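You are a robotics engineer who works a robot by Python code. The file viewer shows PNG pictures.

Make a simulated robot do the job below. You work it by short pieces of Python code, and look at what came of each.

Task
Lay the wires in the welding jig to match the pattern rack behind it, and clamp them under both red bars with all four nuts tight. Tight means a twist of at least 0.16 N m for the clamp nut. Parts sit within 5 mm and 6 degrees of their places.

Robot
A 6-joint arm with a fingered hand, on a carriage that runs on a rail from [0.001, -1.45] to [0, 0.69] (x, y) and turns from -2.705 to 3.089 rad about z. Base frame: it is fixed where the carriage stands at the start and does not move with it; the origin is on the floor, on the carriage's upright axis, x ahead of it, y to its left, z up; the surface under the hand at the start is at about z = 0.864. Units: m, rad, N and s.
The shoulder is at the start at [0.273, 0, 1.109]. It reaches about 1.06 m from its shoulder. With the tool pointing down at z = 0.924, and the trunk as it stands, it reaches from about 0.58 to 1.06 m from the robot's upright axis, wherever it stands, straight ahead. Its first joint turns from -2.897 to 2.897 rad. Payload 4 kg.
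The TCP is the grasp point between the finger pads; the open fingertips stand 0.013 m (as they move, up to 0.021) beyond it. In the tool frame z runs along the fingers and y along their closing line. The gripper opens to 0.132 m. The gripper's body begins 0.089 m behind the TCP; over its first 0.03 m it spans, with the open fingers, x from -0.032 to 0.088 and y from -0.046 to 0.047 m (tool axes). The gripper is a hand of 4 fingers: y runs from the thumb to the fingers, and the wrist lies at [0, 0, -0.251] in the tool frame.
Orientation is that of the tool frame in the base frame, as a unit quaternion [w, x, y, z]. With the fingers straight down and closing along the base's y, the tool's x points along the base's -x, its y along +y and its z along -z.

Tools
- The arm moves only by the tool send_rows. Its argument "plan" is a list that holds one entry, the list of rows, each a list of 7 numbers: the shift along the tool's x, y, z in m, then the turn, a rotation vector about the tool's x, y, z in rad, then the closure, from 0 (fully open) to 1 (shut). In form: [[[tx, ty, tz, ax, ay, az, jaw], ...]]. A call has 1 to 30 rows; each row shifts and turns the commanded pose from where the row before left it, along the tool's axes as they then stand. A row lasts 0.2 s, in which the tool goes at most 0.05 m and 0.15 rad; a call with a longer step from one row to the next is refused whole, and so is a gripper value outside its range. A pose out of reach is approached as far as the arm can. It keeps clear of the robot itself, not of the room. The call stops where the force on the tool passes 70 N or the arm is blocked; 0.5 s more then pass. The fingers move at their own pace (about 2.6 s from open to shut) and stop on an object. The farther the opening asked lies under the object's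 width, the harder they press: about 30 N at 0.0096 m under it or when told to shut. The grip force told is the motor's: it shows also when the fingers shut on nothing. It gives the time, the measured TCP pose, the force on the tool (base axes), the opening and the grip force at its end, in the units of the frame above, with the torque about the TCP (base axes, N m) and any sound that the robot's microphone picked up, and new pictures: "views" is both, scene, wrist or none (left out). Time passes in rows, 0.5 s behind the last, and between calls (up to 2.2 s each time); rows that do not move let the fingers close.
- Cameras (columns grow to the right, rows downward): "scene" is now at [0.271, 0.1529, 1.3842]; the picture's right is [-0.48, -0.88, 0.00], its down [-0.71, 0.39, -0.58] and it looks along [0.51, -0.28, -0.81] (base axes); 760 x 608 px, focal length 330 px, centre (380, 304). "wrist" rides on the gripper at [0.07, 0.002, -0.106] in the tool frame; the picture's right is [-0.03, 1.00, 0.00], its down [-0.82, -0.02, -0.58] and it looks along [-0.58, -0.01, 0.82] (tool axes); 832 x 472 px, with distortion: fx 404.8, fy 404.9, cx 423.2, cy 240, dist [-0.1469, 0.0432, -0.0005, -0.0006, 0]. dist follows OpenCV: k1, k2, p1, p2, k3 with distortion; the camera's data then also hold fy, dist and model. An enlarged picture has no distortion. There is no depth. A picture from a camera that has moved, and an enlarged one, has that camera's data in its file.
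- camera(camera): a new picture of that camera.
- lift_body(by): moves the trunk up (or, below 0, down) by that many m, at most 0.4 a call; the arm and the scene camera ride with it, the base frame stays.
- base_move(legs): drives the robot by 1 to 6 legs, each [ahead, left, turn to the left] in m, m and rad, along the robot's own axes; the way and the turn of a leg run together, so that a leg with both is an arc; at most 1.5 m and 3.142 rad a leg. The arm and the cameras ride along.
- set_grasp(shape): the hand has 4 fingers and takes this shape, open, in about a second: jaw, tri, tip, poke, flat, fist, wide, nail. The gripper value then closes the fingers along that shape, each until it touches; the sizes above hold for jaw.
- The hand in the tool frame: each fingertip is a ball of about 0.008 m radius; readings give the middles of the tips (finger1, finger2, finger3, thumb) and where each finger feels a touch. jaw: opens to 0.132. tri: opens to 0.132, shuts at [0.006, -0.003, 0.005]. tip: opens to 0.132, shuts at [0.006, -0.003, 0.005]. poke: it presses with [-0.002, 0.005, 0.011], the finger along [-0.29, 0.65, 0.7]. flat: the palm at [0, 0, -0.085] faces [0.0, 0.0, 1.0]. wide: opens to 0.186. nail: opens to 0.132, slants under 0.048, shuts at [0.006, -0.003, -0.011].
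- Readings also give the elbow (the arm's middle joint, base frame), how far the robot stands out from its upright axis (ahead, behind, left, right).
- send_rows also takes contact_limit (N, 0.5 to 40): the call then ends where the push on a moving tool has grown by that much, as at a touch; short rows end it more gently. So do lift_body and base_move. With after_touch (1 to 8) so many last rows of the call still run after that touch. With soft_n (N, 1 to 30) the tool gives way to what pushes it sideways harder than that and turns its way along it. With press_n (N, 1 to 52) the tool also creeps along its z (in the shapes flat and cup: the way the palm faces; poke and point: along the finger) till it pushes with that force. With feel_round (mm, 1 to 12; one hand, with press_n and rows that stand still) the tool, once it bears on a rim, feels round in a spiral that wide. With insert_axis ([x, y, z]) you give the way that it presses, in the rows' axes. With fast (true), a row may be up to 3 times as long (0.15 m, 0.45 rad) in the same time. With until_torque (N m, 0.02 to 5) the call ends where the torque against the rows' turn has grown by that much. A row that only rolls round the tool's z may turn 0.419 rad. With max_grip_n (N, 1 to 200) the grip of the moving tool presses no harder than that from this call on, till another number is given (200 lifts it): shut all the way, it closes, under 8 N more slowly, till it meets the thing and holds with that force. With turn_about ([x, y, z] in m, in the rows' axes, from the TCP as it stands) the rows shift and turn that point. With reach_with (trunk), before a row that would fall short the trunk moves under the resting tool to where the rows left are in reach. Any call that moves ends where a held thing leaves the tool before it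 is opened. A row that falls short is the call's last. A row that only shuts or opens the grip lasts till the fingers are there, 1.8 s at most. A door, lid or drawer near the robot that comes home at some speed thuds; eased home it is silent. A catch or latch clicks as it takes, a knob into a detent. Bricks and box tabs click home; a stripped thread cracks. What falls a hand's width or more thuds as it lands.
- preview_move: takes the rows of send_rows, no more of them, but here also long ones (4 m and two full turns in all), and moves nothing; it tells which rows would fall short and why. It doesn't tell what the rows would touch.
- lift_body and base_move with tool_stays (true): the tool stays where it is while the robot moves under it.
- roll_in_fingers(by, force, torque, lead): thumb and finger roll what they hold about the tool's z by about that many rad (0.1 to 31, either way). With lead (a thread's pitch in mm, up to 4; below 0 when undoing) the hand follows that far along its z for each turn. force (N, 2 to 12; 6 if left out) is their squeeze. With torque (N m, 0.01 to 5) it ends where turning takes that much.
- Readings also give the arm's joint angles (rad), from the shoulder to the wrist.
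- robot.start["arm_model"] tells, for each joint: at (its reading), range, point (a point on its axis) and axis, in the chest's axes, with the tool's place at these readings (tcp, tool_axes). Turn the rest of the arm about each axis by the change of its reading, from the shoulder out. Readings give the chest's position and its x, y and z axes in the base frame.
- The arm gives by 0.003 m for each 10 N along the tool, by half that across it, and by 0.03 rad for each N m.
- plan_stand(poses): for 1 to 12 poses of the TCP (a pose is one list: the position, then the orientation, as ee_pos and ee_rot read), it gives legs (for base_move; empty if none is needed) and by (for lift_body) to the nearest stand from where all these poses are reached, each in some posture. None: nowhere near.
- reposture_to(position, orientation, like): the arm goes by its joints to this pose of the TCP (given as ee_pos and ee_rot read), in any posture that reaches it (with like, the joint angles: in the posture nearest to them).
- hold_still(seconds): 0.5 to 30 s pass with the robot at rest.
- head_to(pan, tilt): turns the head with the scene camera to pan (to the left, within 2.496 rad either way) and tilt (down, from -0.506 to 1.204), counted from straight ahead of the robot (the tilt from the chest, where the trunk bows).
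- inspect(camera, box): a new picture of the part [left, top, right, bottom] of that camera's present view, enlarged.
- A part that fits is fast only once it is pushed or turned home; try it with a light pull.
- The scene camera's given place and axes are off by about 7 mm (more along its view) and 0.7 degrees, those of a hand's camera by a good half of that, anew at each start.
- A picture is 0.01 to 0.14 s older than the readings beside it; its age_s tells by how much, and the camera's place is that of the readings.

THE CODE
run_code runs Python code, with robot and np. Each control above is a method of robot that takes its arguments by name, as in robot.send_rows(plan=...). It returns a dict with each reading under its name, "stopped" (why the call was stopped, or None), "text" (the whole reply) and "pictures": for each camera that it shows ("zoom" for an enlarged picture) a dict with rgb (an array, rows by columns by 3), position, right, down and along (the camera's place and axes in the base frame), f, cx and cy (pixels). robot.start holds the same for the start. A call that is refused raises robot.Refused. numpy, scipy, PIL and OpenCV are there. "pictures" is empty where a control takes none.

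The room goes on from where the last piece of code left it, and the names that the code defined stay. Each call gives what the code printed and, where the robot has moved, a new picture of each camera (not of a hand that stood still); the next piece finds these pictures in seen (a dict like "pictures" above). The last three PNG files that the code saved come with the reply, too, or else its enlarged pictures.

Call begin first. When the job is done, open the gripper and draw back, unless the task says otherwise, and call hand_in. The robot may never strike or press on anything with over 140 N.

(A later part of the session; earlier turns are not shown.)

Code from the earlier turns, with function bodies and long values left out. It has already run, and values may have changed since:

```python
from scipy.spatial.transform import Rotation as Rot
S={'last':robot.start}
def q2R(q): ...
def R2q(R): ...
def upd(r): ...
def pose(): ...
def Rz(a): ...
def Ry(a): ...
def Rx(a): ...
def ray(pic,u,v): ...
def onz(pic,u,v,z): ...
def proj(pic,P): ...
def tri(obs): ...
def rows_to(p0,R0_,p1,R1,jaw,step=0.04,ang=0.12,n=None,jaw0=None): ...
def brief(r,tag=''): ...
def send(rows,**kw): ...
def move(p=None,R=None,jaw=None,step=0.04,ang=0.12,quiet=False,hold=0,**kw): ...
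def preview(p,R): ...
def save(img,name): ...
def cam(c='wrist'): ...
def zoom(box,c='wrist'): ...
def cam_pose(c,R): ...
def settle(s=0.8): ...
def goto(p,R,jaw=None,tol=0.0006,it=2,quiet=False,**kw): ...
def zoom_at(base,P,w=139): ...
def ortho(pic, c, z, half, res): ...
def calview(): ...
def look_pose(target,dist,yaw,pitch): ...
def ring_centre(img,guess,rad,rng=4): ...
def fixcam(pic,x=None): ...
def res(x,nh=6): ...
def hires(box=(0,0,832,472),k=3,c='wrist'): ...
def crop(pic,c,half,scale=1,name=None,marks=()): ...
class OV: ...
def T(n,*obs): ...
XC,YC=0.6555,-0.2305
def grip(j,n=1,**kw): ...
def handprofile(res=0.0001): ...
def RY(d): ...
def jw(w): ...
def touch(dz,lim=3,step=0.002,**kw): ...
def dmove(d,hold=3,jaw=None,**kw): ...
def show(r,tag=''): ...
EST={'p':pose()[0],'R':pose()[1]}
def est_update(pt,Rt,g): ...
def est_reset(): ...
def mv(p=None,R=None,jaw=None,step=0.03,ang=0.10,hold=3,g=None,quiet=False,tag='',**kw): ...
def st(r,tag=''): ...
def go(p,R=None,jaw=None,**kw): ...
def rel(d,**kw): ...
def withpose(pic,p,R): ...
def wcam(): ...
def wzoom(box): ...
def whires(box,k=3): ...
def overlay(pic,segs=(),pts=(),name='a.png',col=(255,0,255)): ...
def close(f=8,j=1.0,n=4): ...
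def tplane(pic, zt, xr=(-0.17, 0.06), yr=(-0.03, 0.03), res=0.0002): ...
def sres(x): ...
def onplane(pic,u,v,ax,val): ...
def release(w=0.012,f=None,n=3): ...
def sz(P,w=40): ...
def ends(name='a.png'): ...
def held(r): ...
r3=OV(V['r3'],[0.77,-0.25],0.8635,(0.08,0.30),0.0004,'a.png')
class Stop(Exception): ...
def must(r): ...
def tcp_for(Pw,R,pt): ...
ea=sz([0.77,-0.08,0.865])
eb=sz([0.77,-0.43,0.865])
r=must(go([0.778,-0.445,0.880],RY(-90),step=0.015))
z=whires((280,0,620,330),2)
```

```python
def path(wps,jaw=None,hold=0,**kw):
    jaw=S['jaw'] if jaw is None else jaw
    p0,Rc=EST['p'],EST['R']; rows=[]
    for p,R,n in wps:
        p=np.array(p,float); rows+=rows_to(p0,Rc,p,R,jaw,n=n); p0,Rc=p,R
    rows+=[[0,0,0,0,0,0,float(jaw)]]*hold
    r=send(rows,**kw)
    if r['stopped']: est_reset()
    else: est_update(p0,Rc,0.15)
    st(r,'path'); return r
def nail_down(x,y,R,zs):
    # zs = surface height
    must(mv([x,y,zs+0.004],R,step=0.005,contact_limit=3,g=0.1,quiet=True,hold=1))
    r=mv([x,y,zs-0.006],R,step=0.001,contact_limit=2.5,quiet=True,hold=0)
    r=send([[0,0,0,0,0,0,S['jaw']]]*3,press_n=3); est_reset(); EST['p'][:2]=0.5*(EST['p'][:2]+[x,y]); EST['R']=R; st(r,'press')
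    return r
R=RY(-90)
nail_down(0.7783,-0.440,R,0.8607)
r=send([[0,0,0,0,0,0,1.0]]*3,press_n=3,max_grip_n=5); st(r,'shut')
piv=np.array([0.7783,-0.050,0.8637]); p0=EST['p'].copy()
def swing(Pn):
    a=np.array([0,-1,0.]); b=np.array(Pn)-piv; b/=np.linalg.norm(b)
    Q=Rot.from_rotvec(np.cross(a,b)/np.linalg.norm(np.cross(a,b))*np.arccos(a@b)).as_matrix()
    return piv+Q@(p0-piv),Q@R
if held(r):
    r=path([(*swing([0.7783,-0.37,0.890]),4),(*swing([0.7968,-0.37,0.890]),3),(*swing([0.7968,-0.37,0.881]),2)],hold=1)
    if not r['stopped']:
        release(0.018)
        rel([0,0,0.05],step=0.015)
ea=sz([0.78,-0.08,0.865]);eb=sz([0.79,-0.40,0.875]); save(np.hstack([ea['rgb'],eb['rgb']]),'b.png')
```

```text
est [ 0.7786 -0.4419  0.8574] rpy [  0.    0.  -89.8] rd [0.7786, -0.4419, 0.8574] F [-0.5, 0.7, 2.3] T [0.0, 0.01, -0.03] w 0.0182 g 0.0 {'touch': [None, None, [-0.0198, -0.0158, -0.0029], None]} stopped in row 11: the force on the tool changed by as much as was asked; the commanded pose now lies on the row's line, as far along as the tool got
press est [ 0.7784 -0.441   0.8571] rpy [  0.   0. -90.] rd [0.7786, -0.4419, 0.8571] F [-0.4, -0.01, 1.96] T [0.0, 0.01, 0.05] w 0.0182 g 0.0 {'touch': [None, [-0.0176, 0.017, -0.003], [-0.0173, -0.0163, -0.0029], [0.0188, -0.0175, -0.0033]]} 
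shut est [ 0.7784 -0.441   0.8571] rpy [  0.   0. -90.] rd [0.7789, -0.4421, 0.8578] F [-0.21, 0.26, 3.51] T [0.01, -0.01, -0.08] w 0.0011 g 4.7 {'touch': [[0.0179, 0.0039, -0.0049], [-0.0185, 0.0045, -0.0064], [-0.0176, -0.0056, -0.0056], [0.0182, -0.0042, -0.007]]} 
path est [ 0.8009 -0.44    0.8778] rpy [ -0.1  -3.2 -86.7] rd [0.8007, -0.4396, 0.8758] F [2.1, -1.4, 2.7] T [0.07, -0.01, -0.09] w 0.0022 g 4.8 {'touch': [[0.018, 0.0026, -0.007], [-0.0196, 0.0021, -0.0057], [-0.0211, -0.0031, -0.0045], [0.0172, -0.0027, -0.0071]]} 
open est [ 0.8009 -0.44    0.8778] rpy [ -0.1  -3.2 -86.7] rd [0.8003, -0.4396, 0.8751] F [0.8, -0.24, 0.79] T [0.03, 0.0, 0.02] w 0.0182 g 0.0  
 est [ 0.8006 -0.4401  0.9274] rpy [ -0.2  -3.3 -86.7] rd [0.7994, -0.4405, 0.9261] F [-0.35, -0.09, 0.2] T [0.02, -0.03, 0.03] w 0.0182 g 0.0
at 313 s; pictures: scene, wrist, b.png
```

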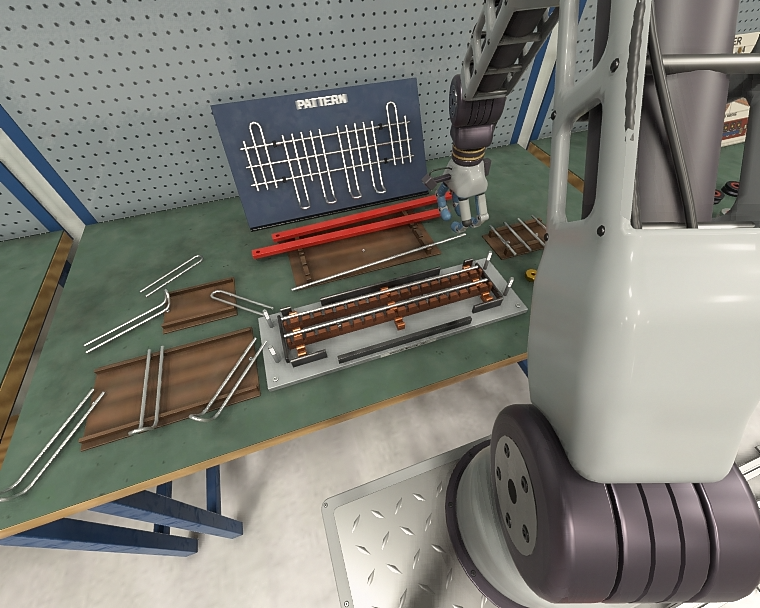

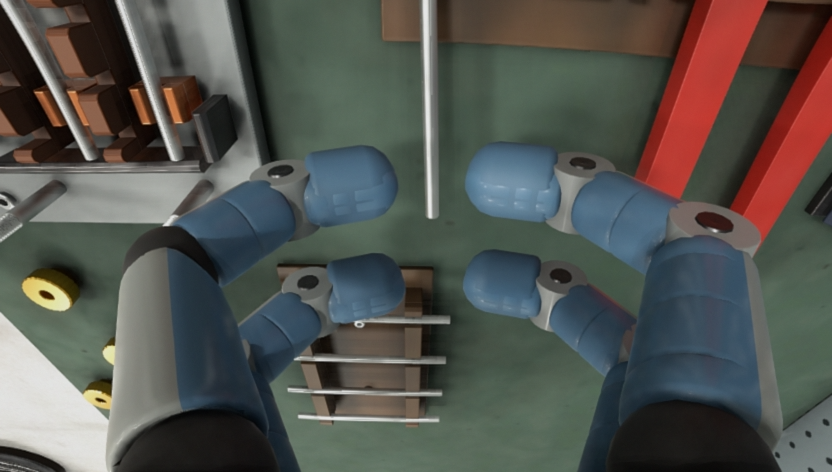

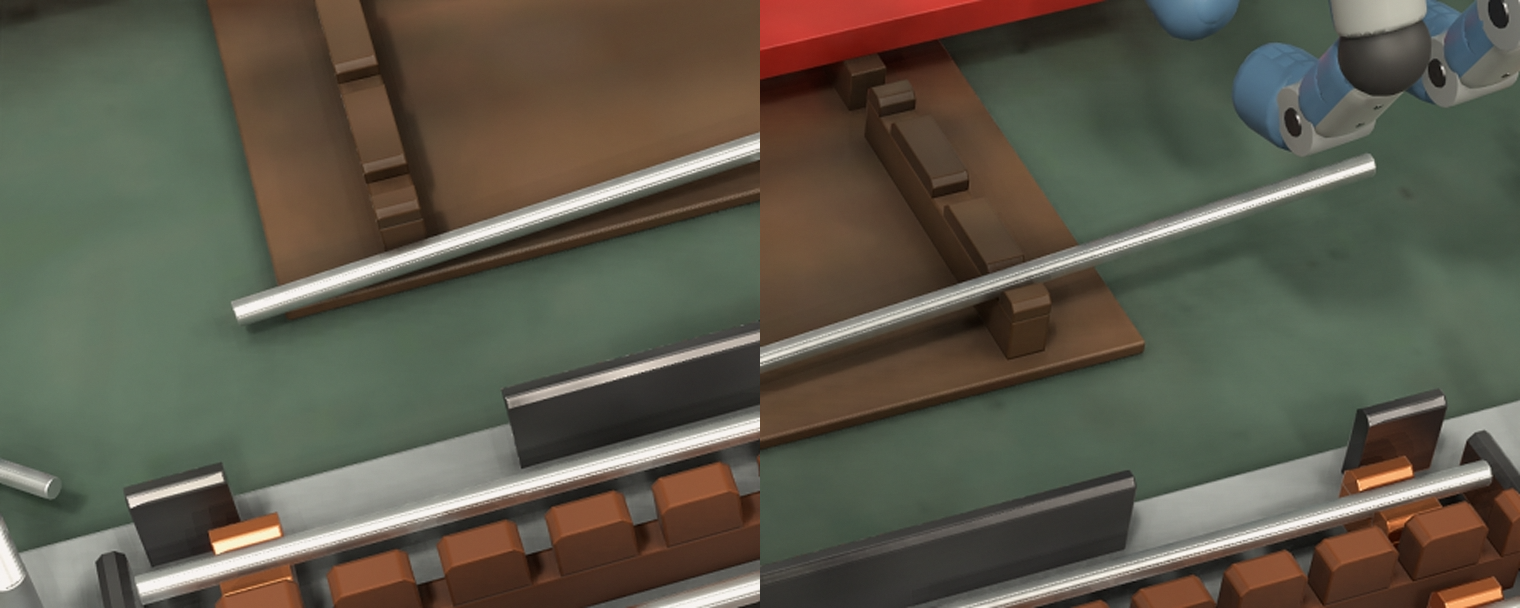

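```python
wc=wcam()
Re=T('R end',(wc,432,217),(eb,613,163))
print(onz(ea,238,313,0.8665))
A=np.array([0.7820,-0.061,0.8667]);B=np.array([0.797,-0.37,0.8795]); d=(B-A)/np.linalg.norm(B-A)
print('line at R end',A+d*(Re[1]-A[1])/d[1])
def frame_along(xt):
    xt=np.array(xt,float);xt/=np.linalg.norm(xt); zt=np.array([0,0,-1.]); zt-=xt*(zt@xt); zt/=np.linalg.norm(zt)
    return np.stack([xt,np.cross(zt,xt),zt],1)
R=frame_along(-d); mid=A+d*(-0.2605-A[1])/d[1]; print(mid)
upd(robot.set_grasp(shape='jaw')); S['jaw']=0
tcp=mid-R@[0,0.0005,0.0033]
must(go(tcp+[0,0,0.06],R,jaw=jw(0.016),quiet=True))
must(go(tcp-R[:,2]*0.018,R,step=0.01))
z=whires((280,0,620,472),2)
overlay(z,[(A,A+d*0.41)],[mid+d*0.21]);
```

```text
R end [ 0.8025 -0.4655  0.8904] [0.3 0.3]
[ 0.7903 -0.0486  0.8665]
line at R end [ 0.8016 -0.4655  0.8835]
[ 0.7917 -0.2605  0.875 ]
 est [ 0.7909 -0.2598  0.8959] rpy [  0.   -2.4 -87.2] rd [0.7902, -0.2603, 0.8949] F [0.02, 0.13, 0.07] T [0.01, 0.02, 0.0] w 0.015 g 0.0
at 320 s; pictures: scene, wrist, a.png
```

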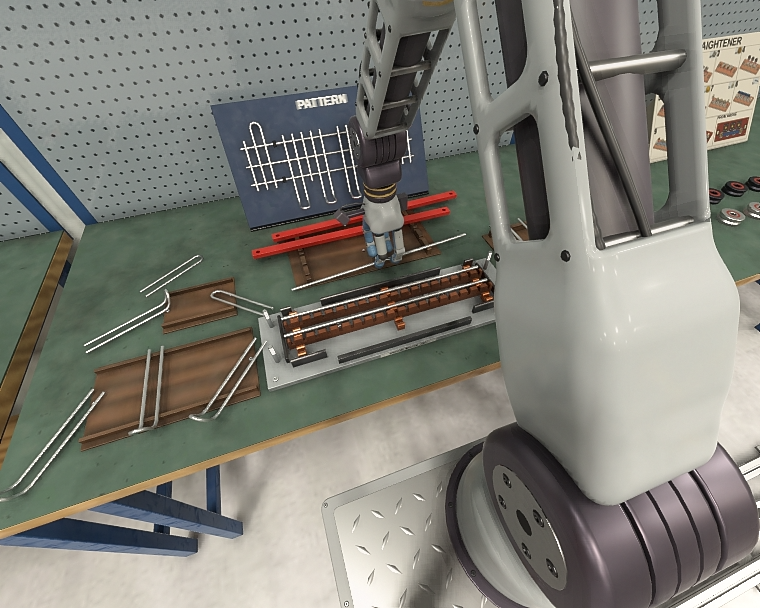

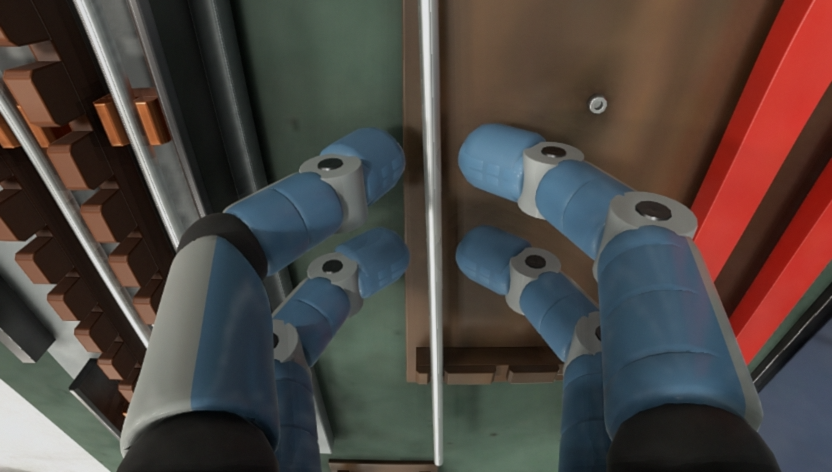

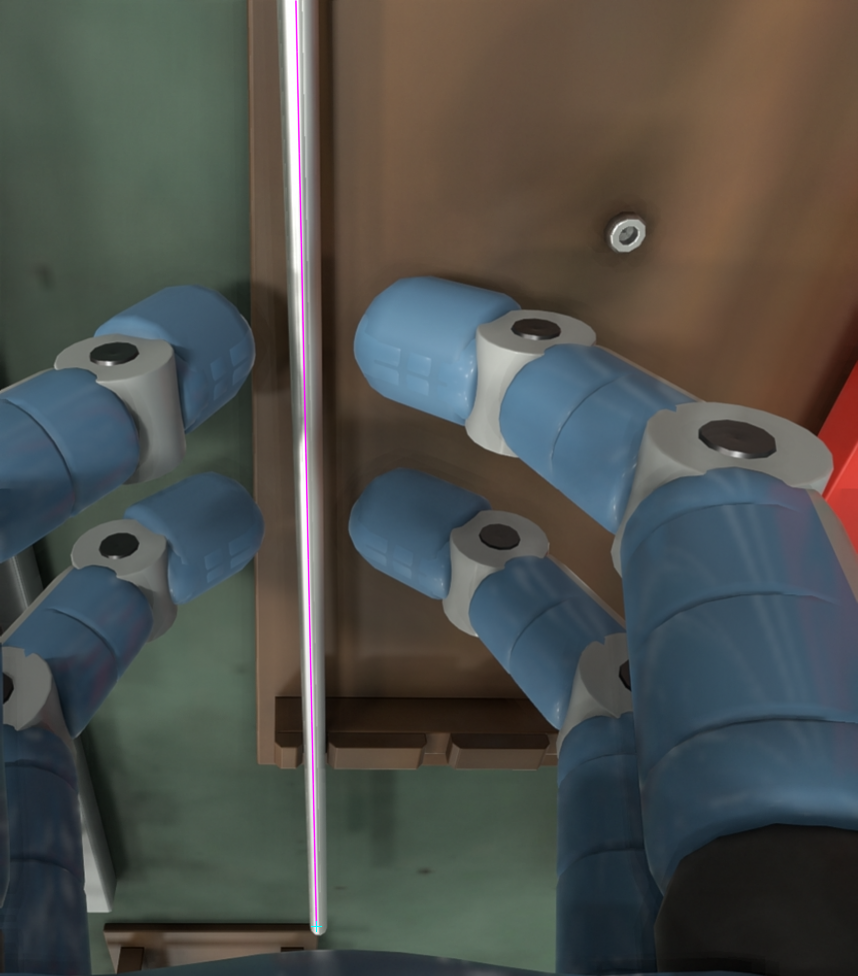

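```python
tcp=tcp+[0.0005,0,-0.0005]
r=mv(tcp,R,step=0.002,contact_limit=2.5,g=0.1)
r=close(5,n=4)
r=rel([0,0,0.010],step=0.004)
r=settle(2); st(r)
```

```text
est [ 0.7917 -0.2603  0.8778] rpy [  0.   -2.4 -87.2] rd [0.7922, -0.2599, 0.8779] F [0.06, -0.16, 1.83] T [0.04, -0.04, -0.04] w 0.0149 g 0.0 {'touch': [[0.0228, 0.0144, 0.0145], None, None, None]} 
close est [ 0.7917 -0.2603  0.8778] rpy [  0.   -2.4 -87.2] rd [0.7911, -0.2615, 0.879] F [0.18, -0.11, 3.1] T [0.07, 0.02, 0.02] w 0.0001 g 4.9 {'touch': [[0.0201, 0.0039, 0.0078], [-0.0184, 0.003, 0.004], [-0.0179, -0.0016, 0.005], [0.0169, -0.0049, 0.0076]]} 
[[0.018, 0.0093, 0.0044], [-0.0177, 0.0087, 0.0052], [-0.018, -0.0081, 0.0056], [0.0182, -0.0076, 0.0059]]
 est [ 0.7915 -0.2603  0.8877] rpy [  0.   -2.4 -87.2] rd [0.7909, -0.26, 0.8876] F [-0.35, -0.09, -0.8] T [0.03, -0.02, 0.03] w 0.0001 g 4.7 {'touch': [[0.0182, 0.0028, 0.0047], [-0.0182, 0.0037, 0.0037], [-0.0185, -0.001, 0.0042], [0.0178, -0.0029, 0.0049]]} 
 est [ 0.7915 -0.2603  0.8877] rpy [  0.   -2.4 -87.2] rd [0.7909, -0.26, 0.8876] F [-0.26, 0.16, -0.81] T [0.02, 0.02, 0.0] w 0.0001 g 4.4 {'touch': [[0.0179, 0.0031, 0.0045], [-0.0178, 0.0044, 0.0044], [-0.0183, -0.0026, 0.0042], [0.0183, -0.003, 0.0045]]}
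at 328 s; pictures: scene, wrist
```

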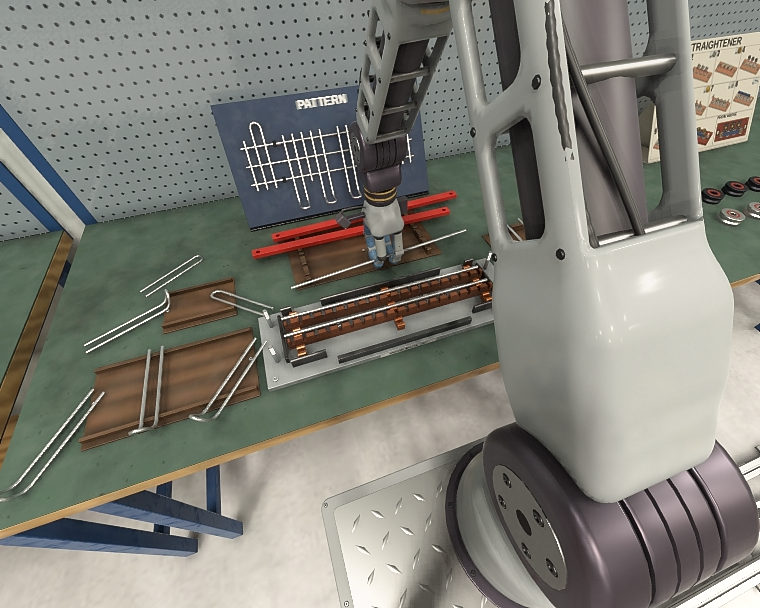

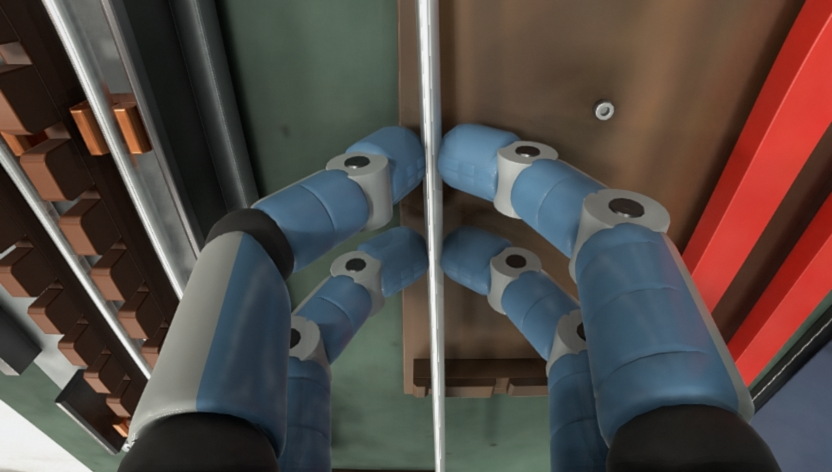

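```python
r=must(path([([0.7915,-0.26,0.905],R,2),([0.785,YC,0.925],RY(-90),3),([XC-0.04-0.0007,YC,0.925],RY(-90),7),([XC-0.04-0.0007,YC,0.913],RY(-90),2)],hold=3))
r=mv([XC-0.04-0.0007,YC,0.913],RY(-90),hold=1)
z=whires((330,0,540,472),3)
im=overlay(z,[([XC-0.04,0,0.885],[XC-0.04,-0.45,0.885]),([XC-0.02,0,0.896],[XC-0.02,-0.45,0.896],(0,255,0))],name=None)
h=im.shape[0]//2
save(np.hstack([im[:h,100:600],im[h:2*h,100:600]]),'a.png')
ea=sz([XC-0.02,YC+0.20,0.90]);eb=sz([XC-0.02,YC-0.20,0.90]); save(np.hstack([ea['rgb'],eb['rgb']]),'b.png')
```

```text
path est [ 0.6149 -0.2302  0.9129] rpy [  0.   0. -90.] rd [0.6155, -0.2288, 0.9123] F [-0.12, 0.07, -0.33] T [0.03, 0.02, 0.04] w 0.0001 g 4.8  
 est [ 0.615  -0.2301  0.9128] rpy [  0.    0.  -90.1] rd [0.6156, -0.2288, 0.9124] F [0.2, 0.9, -1.3] T [0.03, -0.02, -0.03] w 0.0001 g 5.0
at 332 s; pictures: scene, wrist, a.png, b.png
```

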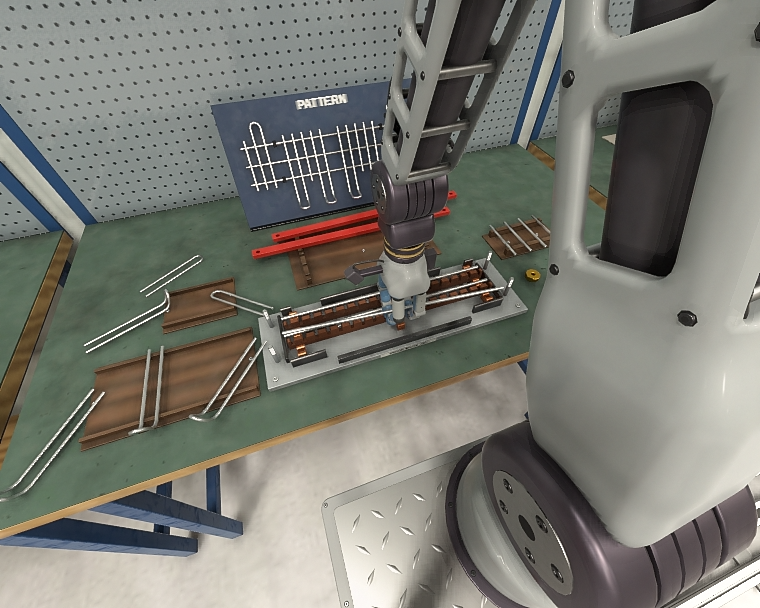

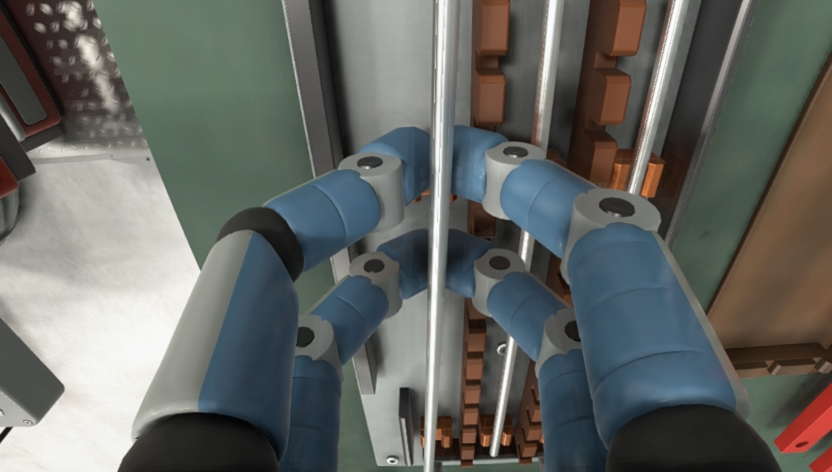

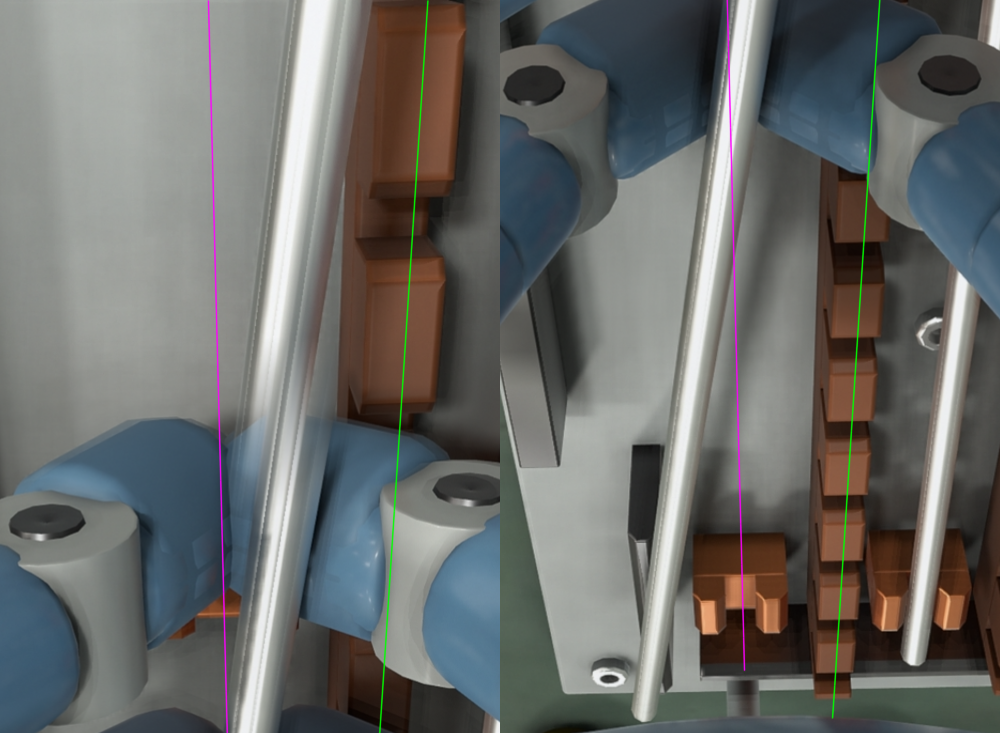

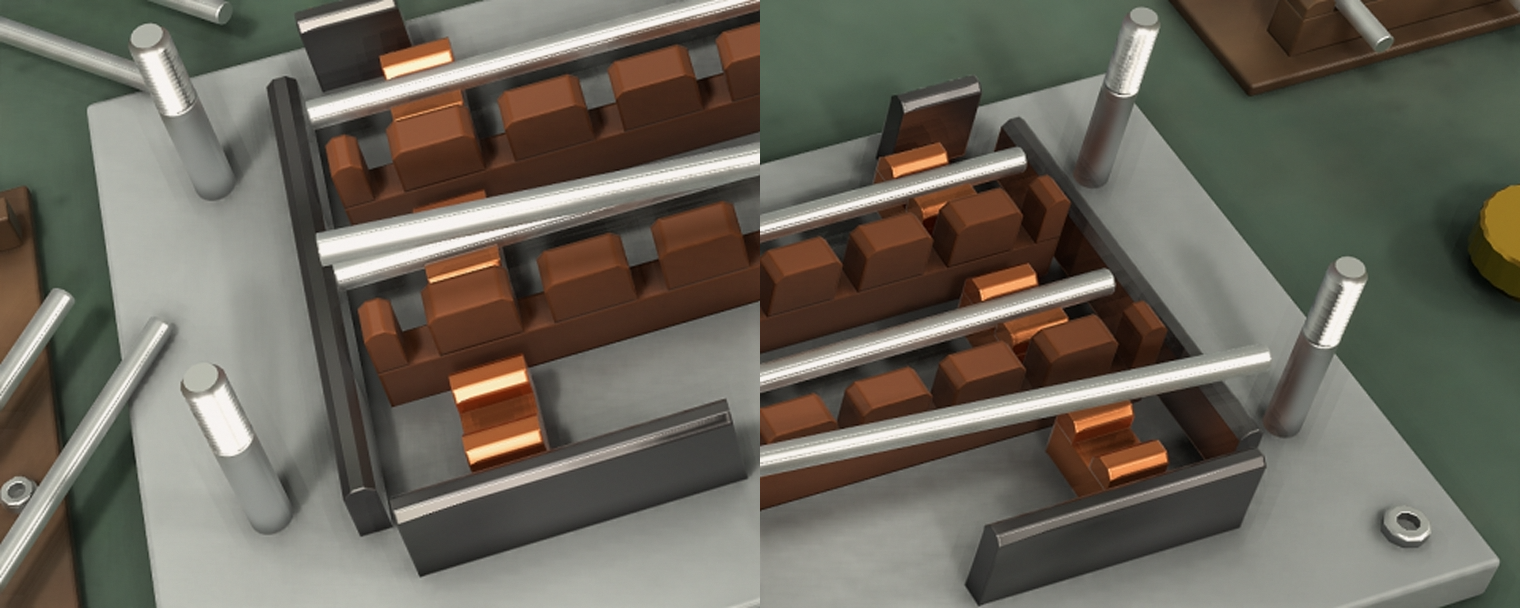

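```python
r=settle(4); st(r); print(r['fingertips'])
def railcheck(x):
    global ea,eb,z
    z=whires((330,0,540,472),3)
    im=overlay(z,[([x,0,0.885],[x,-0.45,0.885])],name=None)
    h=im.shape[0]//2
    save(np.hstack([im[:h,100:600],im[h:2*h,100:600]]),'a.png')
    ea=sz([XC-0.02,YC+0.20,0.90]);eb=sz([XC-0.02,YC-0.20,0.90]); save(np.hstack([ea['rgb'],eb['rgb']]),'b.png')
railcheck(XC-0.04)
```

```text
est [ 0.615  -0.2301  0.9128] rpy [  0.    0.  -90.1] rd [0.6156, -0.2289, 0.9125] F [-0.05, 0.04, -0.39] T [-0.02, -0.01, 0.0] w 0.0001 g 5.0  
[[0.0176, 0.0028, 0.0026], [-0.0177, 0.0055, 0.0036], [-0.0178, -0.0045, 0.0057], [0.0174, -0.0016, 0.0037]]
at 336 s; pictures: scene, wrist, a.png, b.png
```

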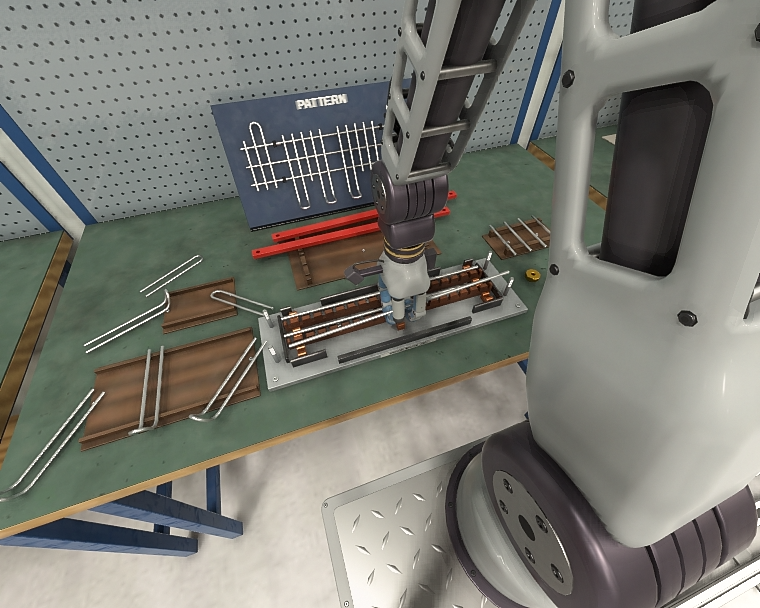

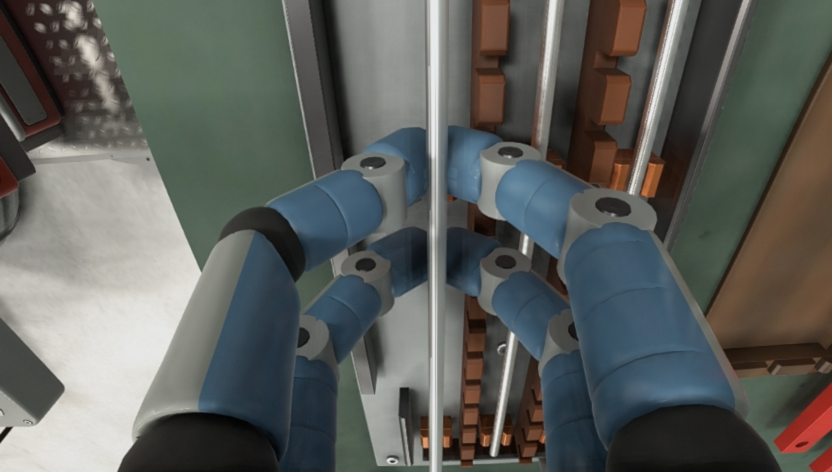

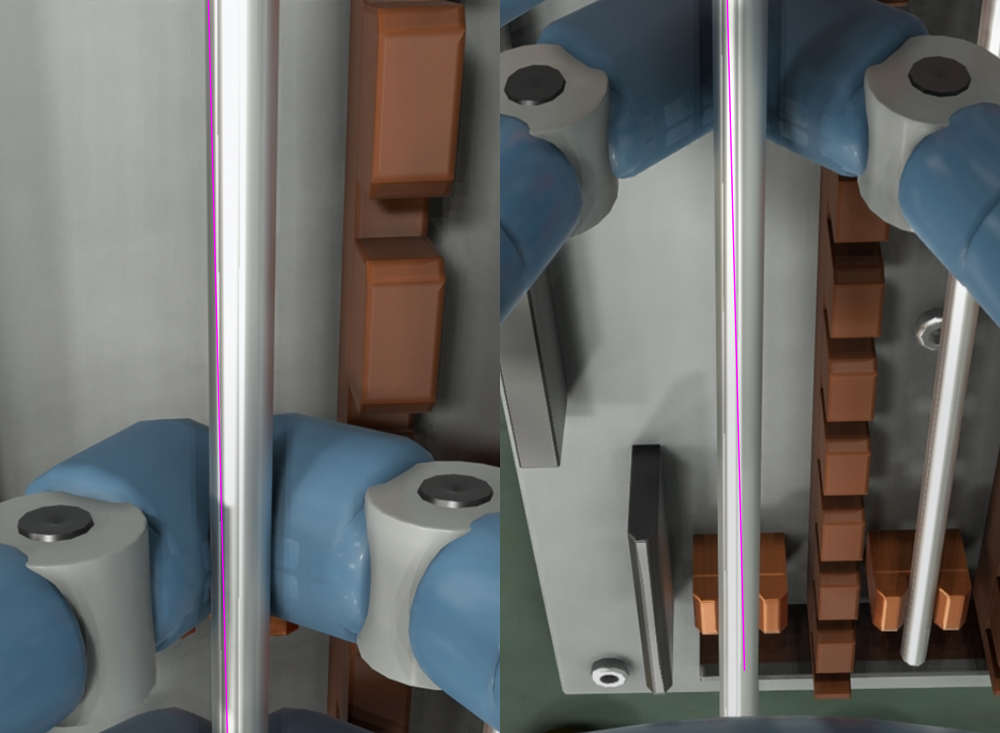

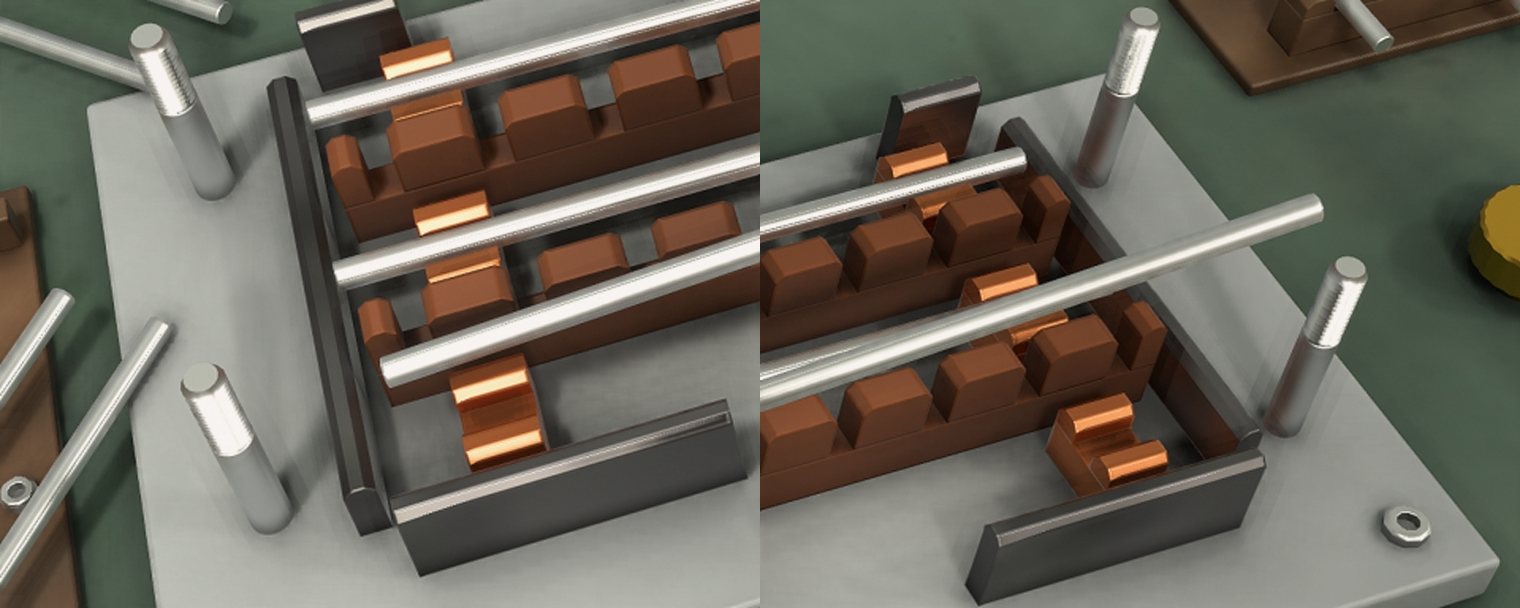

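```python
print(onplane(ea,385,373,0,XC-0.04+0.006),onplane(eb,560,207,0,XC-0.04-0.003))
ims=[]
for i in range(4):
    r=settle(0.5); st(r)
    s_=cam('scene'); zz=zoom([260,230,540,380],'scene'); ims.append(zz['rgb'][110:500])
save(np.vstack([np.hstack(ims[:2]),np.hstack(ims[2:])]),'a.png')
```

```text
[ 0.6215 -0.0275  0.8986] [ 0.6125 -0.4451  0.9453]
 est [ 0.615  -0.2301  0.9128] rpy [  0.    0.  -90.1] rd [0.6156, -0.2288, 0.9124] F [0.08, -0.15, 0.22] T [-0.01, 0.0, 0.01] w 0.0001 g 4.7  
 est [ 0.615  -0.2301  0.9128] rpy [  0.    0.  -90.1] rd [0.6156, -0.2288, 0.9124] F [0.08, 0.21, -0.44] T [-0.02, 0.01, 0.01] w 0.0001 g 5.3 {'touch': [None, [-0.0179, 0.0023, 0.005], None, None]} 
 est [ 0.615  -0.2301  0.9128] rpy [  0.    0.  -90.1] rd [0.6156, -0.2288, 0.9124] F [0.19, 0.08, 0.07] T [-0.05, -0.02, 0.01] w 0.0001 g 5.2 {'touch': [[0.0185, 0.0032, -0.0039], None, None, [0.0187, -0.0007, -0.0043]]} 
 est [ 0.615  -0.2301  0.9128] rpy [  0.    0.  -90.1] rd [0.6156, -0.2288, 0.9124] F [0.44, 0.07, -0.19] T [0.05, 0.01, -0.04] w 0.0001 g 5.3 {'touch': [None, [-0.0181, 0.0028, -0.005], [-0.019, -0.0012, -0.0051], None]}
at 338 s; pictures: scene, wrist, a.png
```

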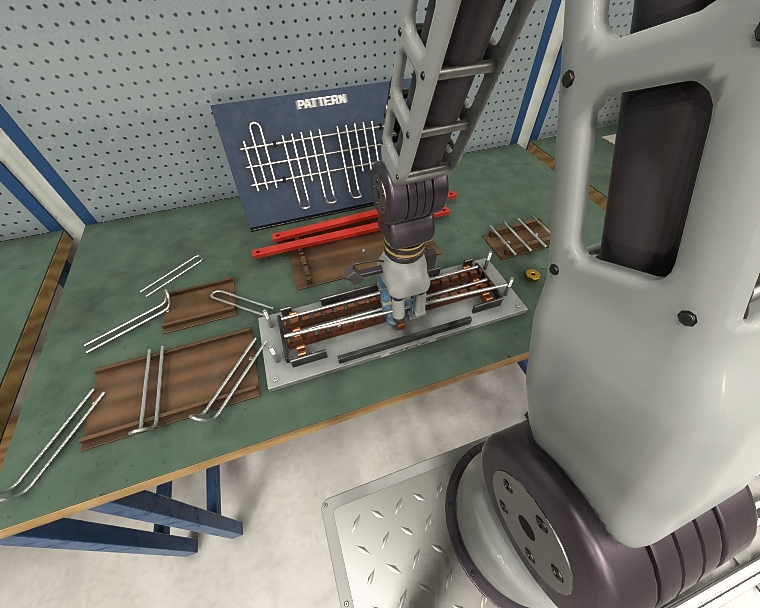

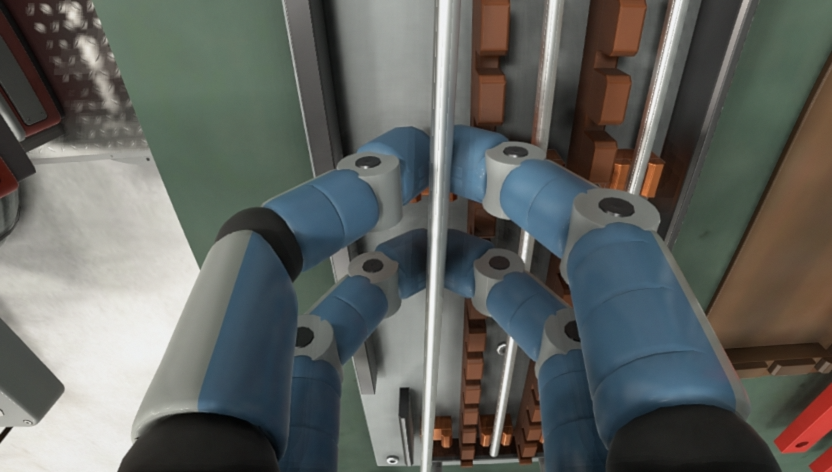

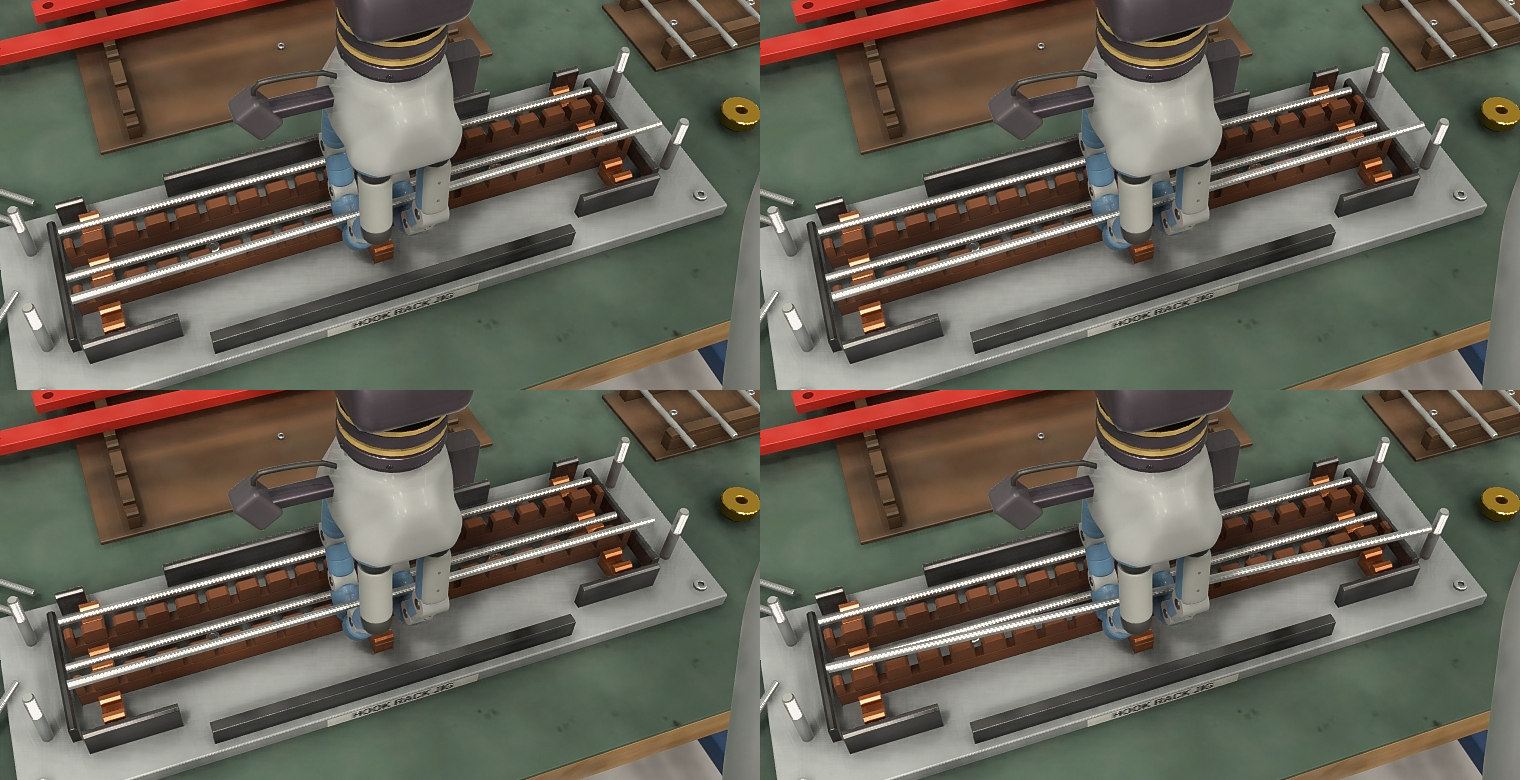

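```python
r=send([[0,0,0,0,0,0,1.0]]*8,max_grip_n=200); st(r); print(r['fingertips'])
ims=[]
for i in range(4):
    r=settle(0.7); st(r)
    zz=zoom([260,230,540,380],'scene'); ims.append(zz['rgb'][110:500])
save(np.vstack([np.hstack(ims[:2]),np.hstack(ims[2:])]),'a.png')
```

```text
est [ 0.615  -0.2301  0.9128] rpy [  0.    0.  -90.1] rd [0.6156, -0.2288, 0.9124] F [-0.18, -0.03, -0.17] T [0.03, -0.03, 0.0] w 0.0001 g 30.2  
[[0.0177, 0.0032, 0.0035], [-0.0182, 0.003, 0.0032], [-0.0184, -0.0025, 0.0037], [0.0176, -0.003, 0.0044]]
 est [ 0.615  -0.2301  0.9128] rpy [  0.    0.  -90.1] rd [0.6156, -0.2288, 0.9124] F [0.08, 0.54, 0.2] T [0.01, 0.02, 0.01] w 0.0001 g 30.0  
 est [ 0.615  -0.2301  0.9128] rpy [  0.    0.  -90.1] rd [0.6156, -0.2288, 0.9124] F [0.29, -0.06, 0.39] T [-0.01, 0.02, 0.01] w 0.0001 g 29.8  
 est [ 0.615  -0.2301  0.9128] rpy [  0.    0.  -90.1] rd [0.6156, -0.2288, 0.9124] F [-0.2, -0.24, -0.06] T [0.01, 0.02, 0.02] w 0.0001 g 29.8  
 est [ 0.615  -0.2301  0.9128] rpy [  0.    0.  -90.1] rd [0.6156, -0.2288, 0.9124] F [-0.09, 0.09, -0.19] T [-0.02, 0.01, -0.03] w 0.0001 g 30.0
at 343 s; pictures: scene, wrist, a.png
```

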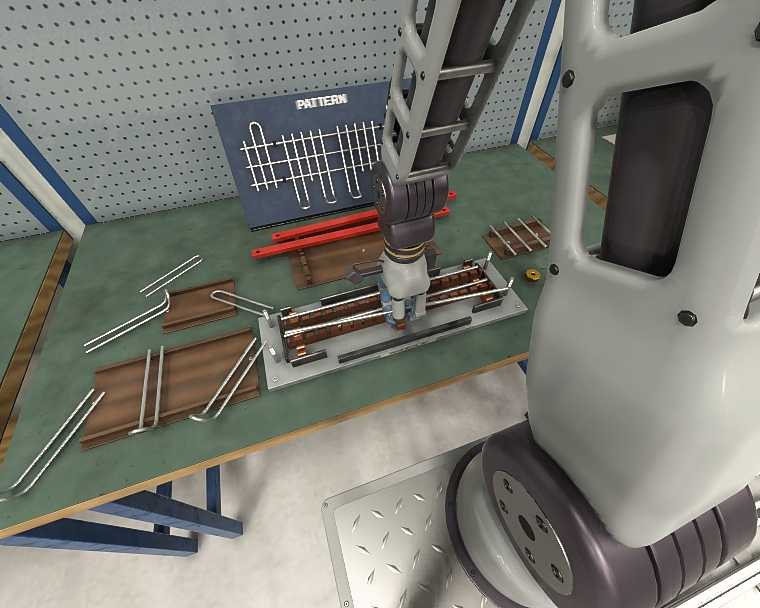

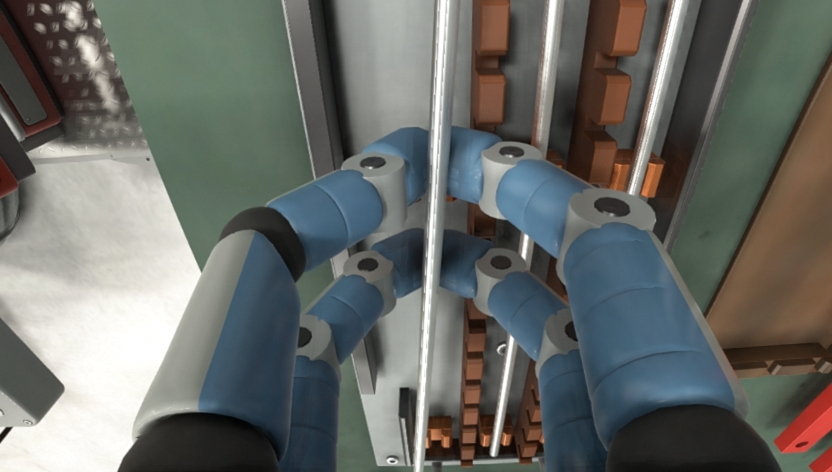

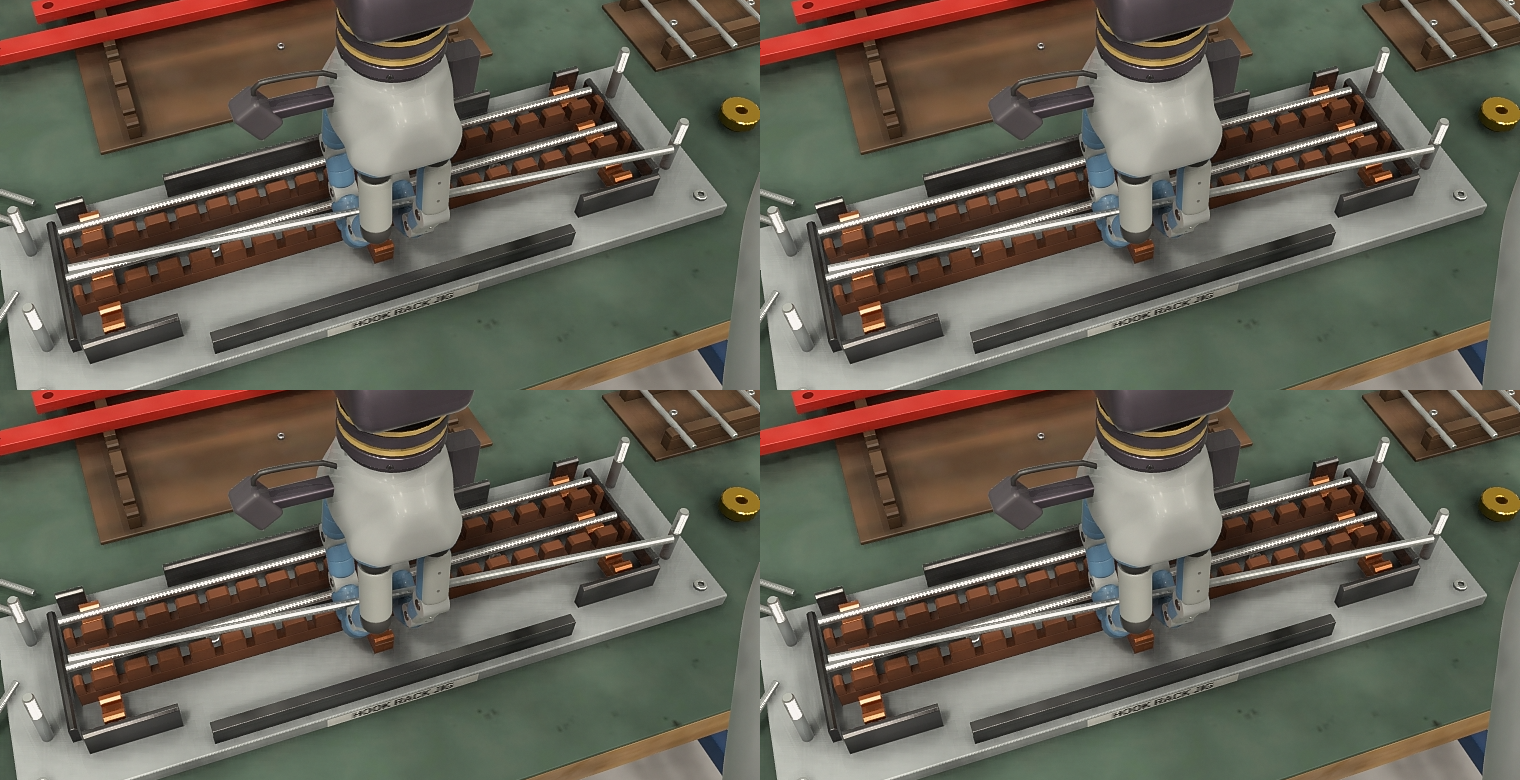

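```python
r=settle(3); st(r); print(r['text'])
railcheck(XC-0.04)
wc=wcam()
```

```text
est [ 0.615  -0.2301  0.9128] rpy [  0.    0.  -90.1] rd [0.6156, -0.2288, 0.9124] F [-0.08, -0.06, -0.19] T [0.0, 0.01, 0.0] w 0.0001 g 29.9  
t: 345.8
ee_pos: [0.6156, -0.2288, 0.9124]
ee_rot: [0.0, 0.709, 0.705, 0.001]
contact_force: [-0.7, -0.1, -0.6]
mean force: [-0.08, -0.06, -0.19]
wrist_torque: [0.0, 0.01, 0.0]
gripper_width: 0.0001
grasp_force: 29.9
shape: jaw
fingertips: [[0.0177, 0.0032, 0.0035], [-0.0182, 0.003, 0.0032], [-0.0184, -0.0025, 0.0037], [0.0176, -0.003, 0.0044]]
joint angles: [-0.04, 0.314, 0.0, 2.457, 0.01, 0.37, 0.038]
elbow: [0.443, -0.2359, 1.4979]
trunk travel left (down, up): [-0.425, 0.203]
robot x, y, heading: [-0.0009, -0.2443, 0.002]
stands out: [0.664, 0.3, 1.167, 1.434]
chest position: [0.2735, -0.246, 1.1092]
chest axes: [[1.0, 0.0037, 0.0], [-0.0037, 1.0, 0.0], [0.0, 0.0, 1.0]]
head pan, tilt: [-0.349, 0.899]
at 346 s; pictures: scene, wrist, a.png, b.png
```

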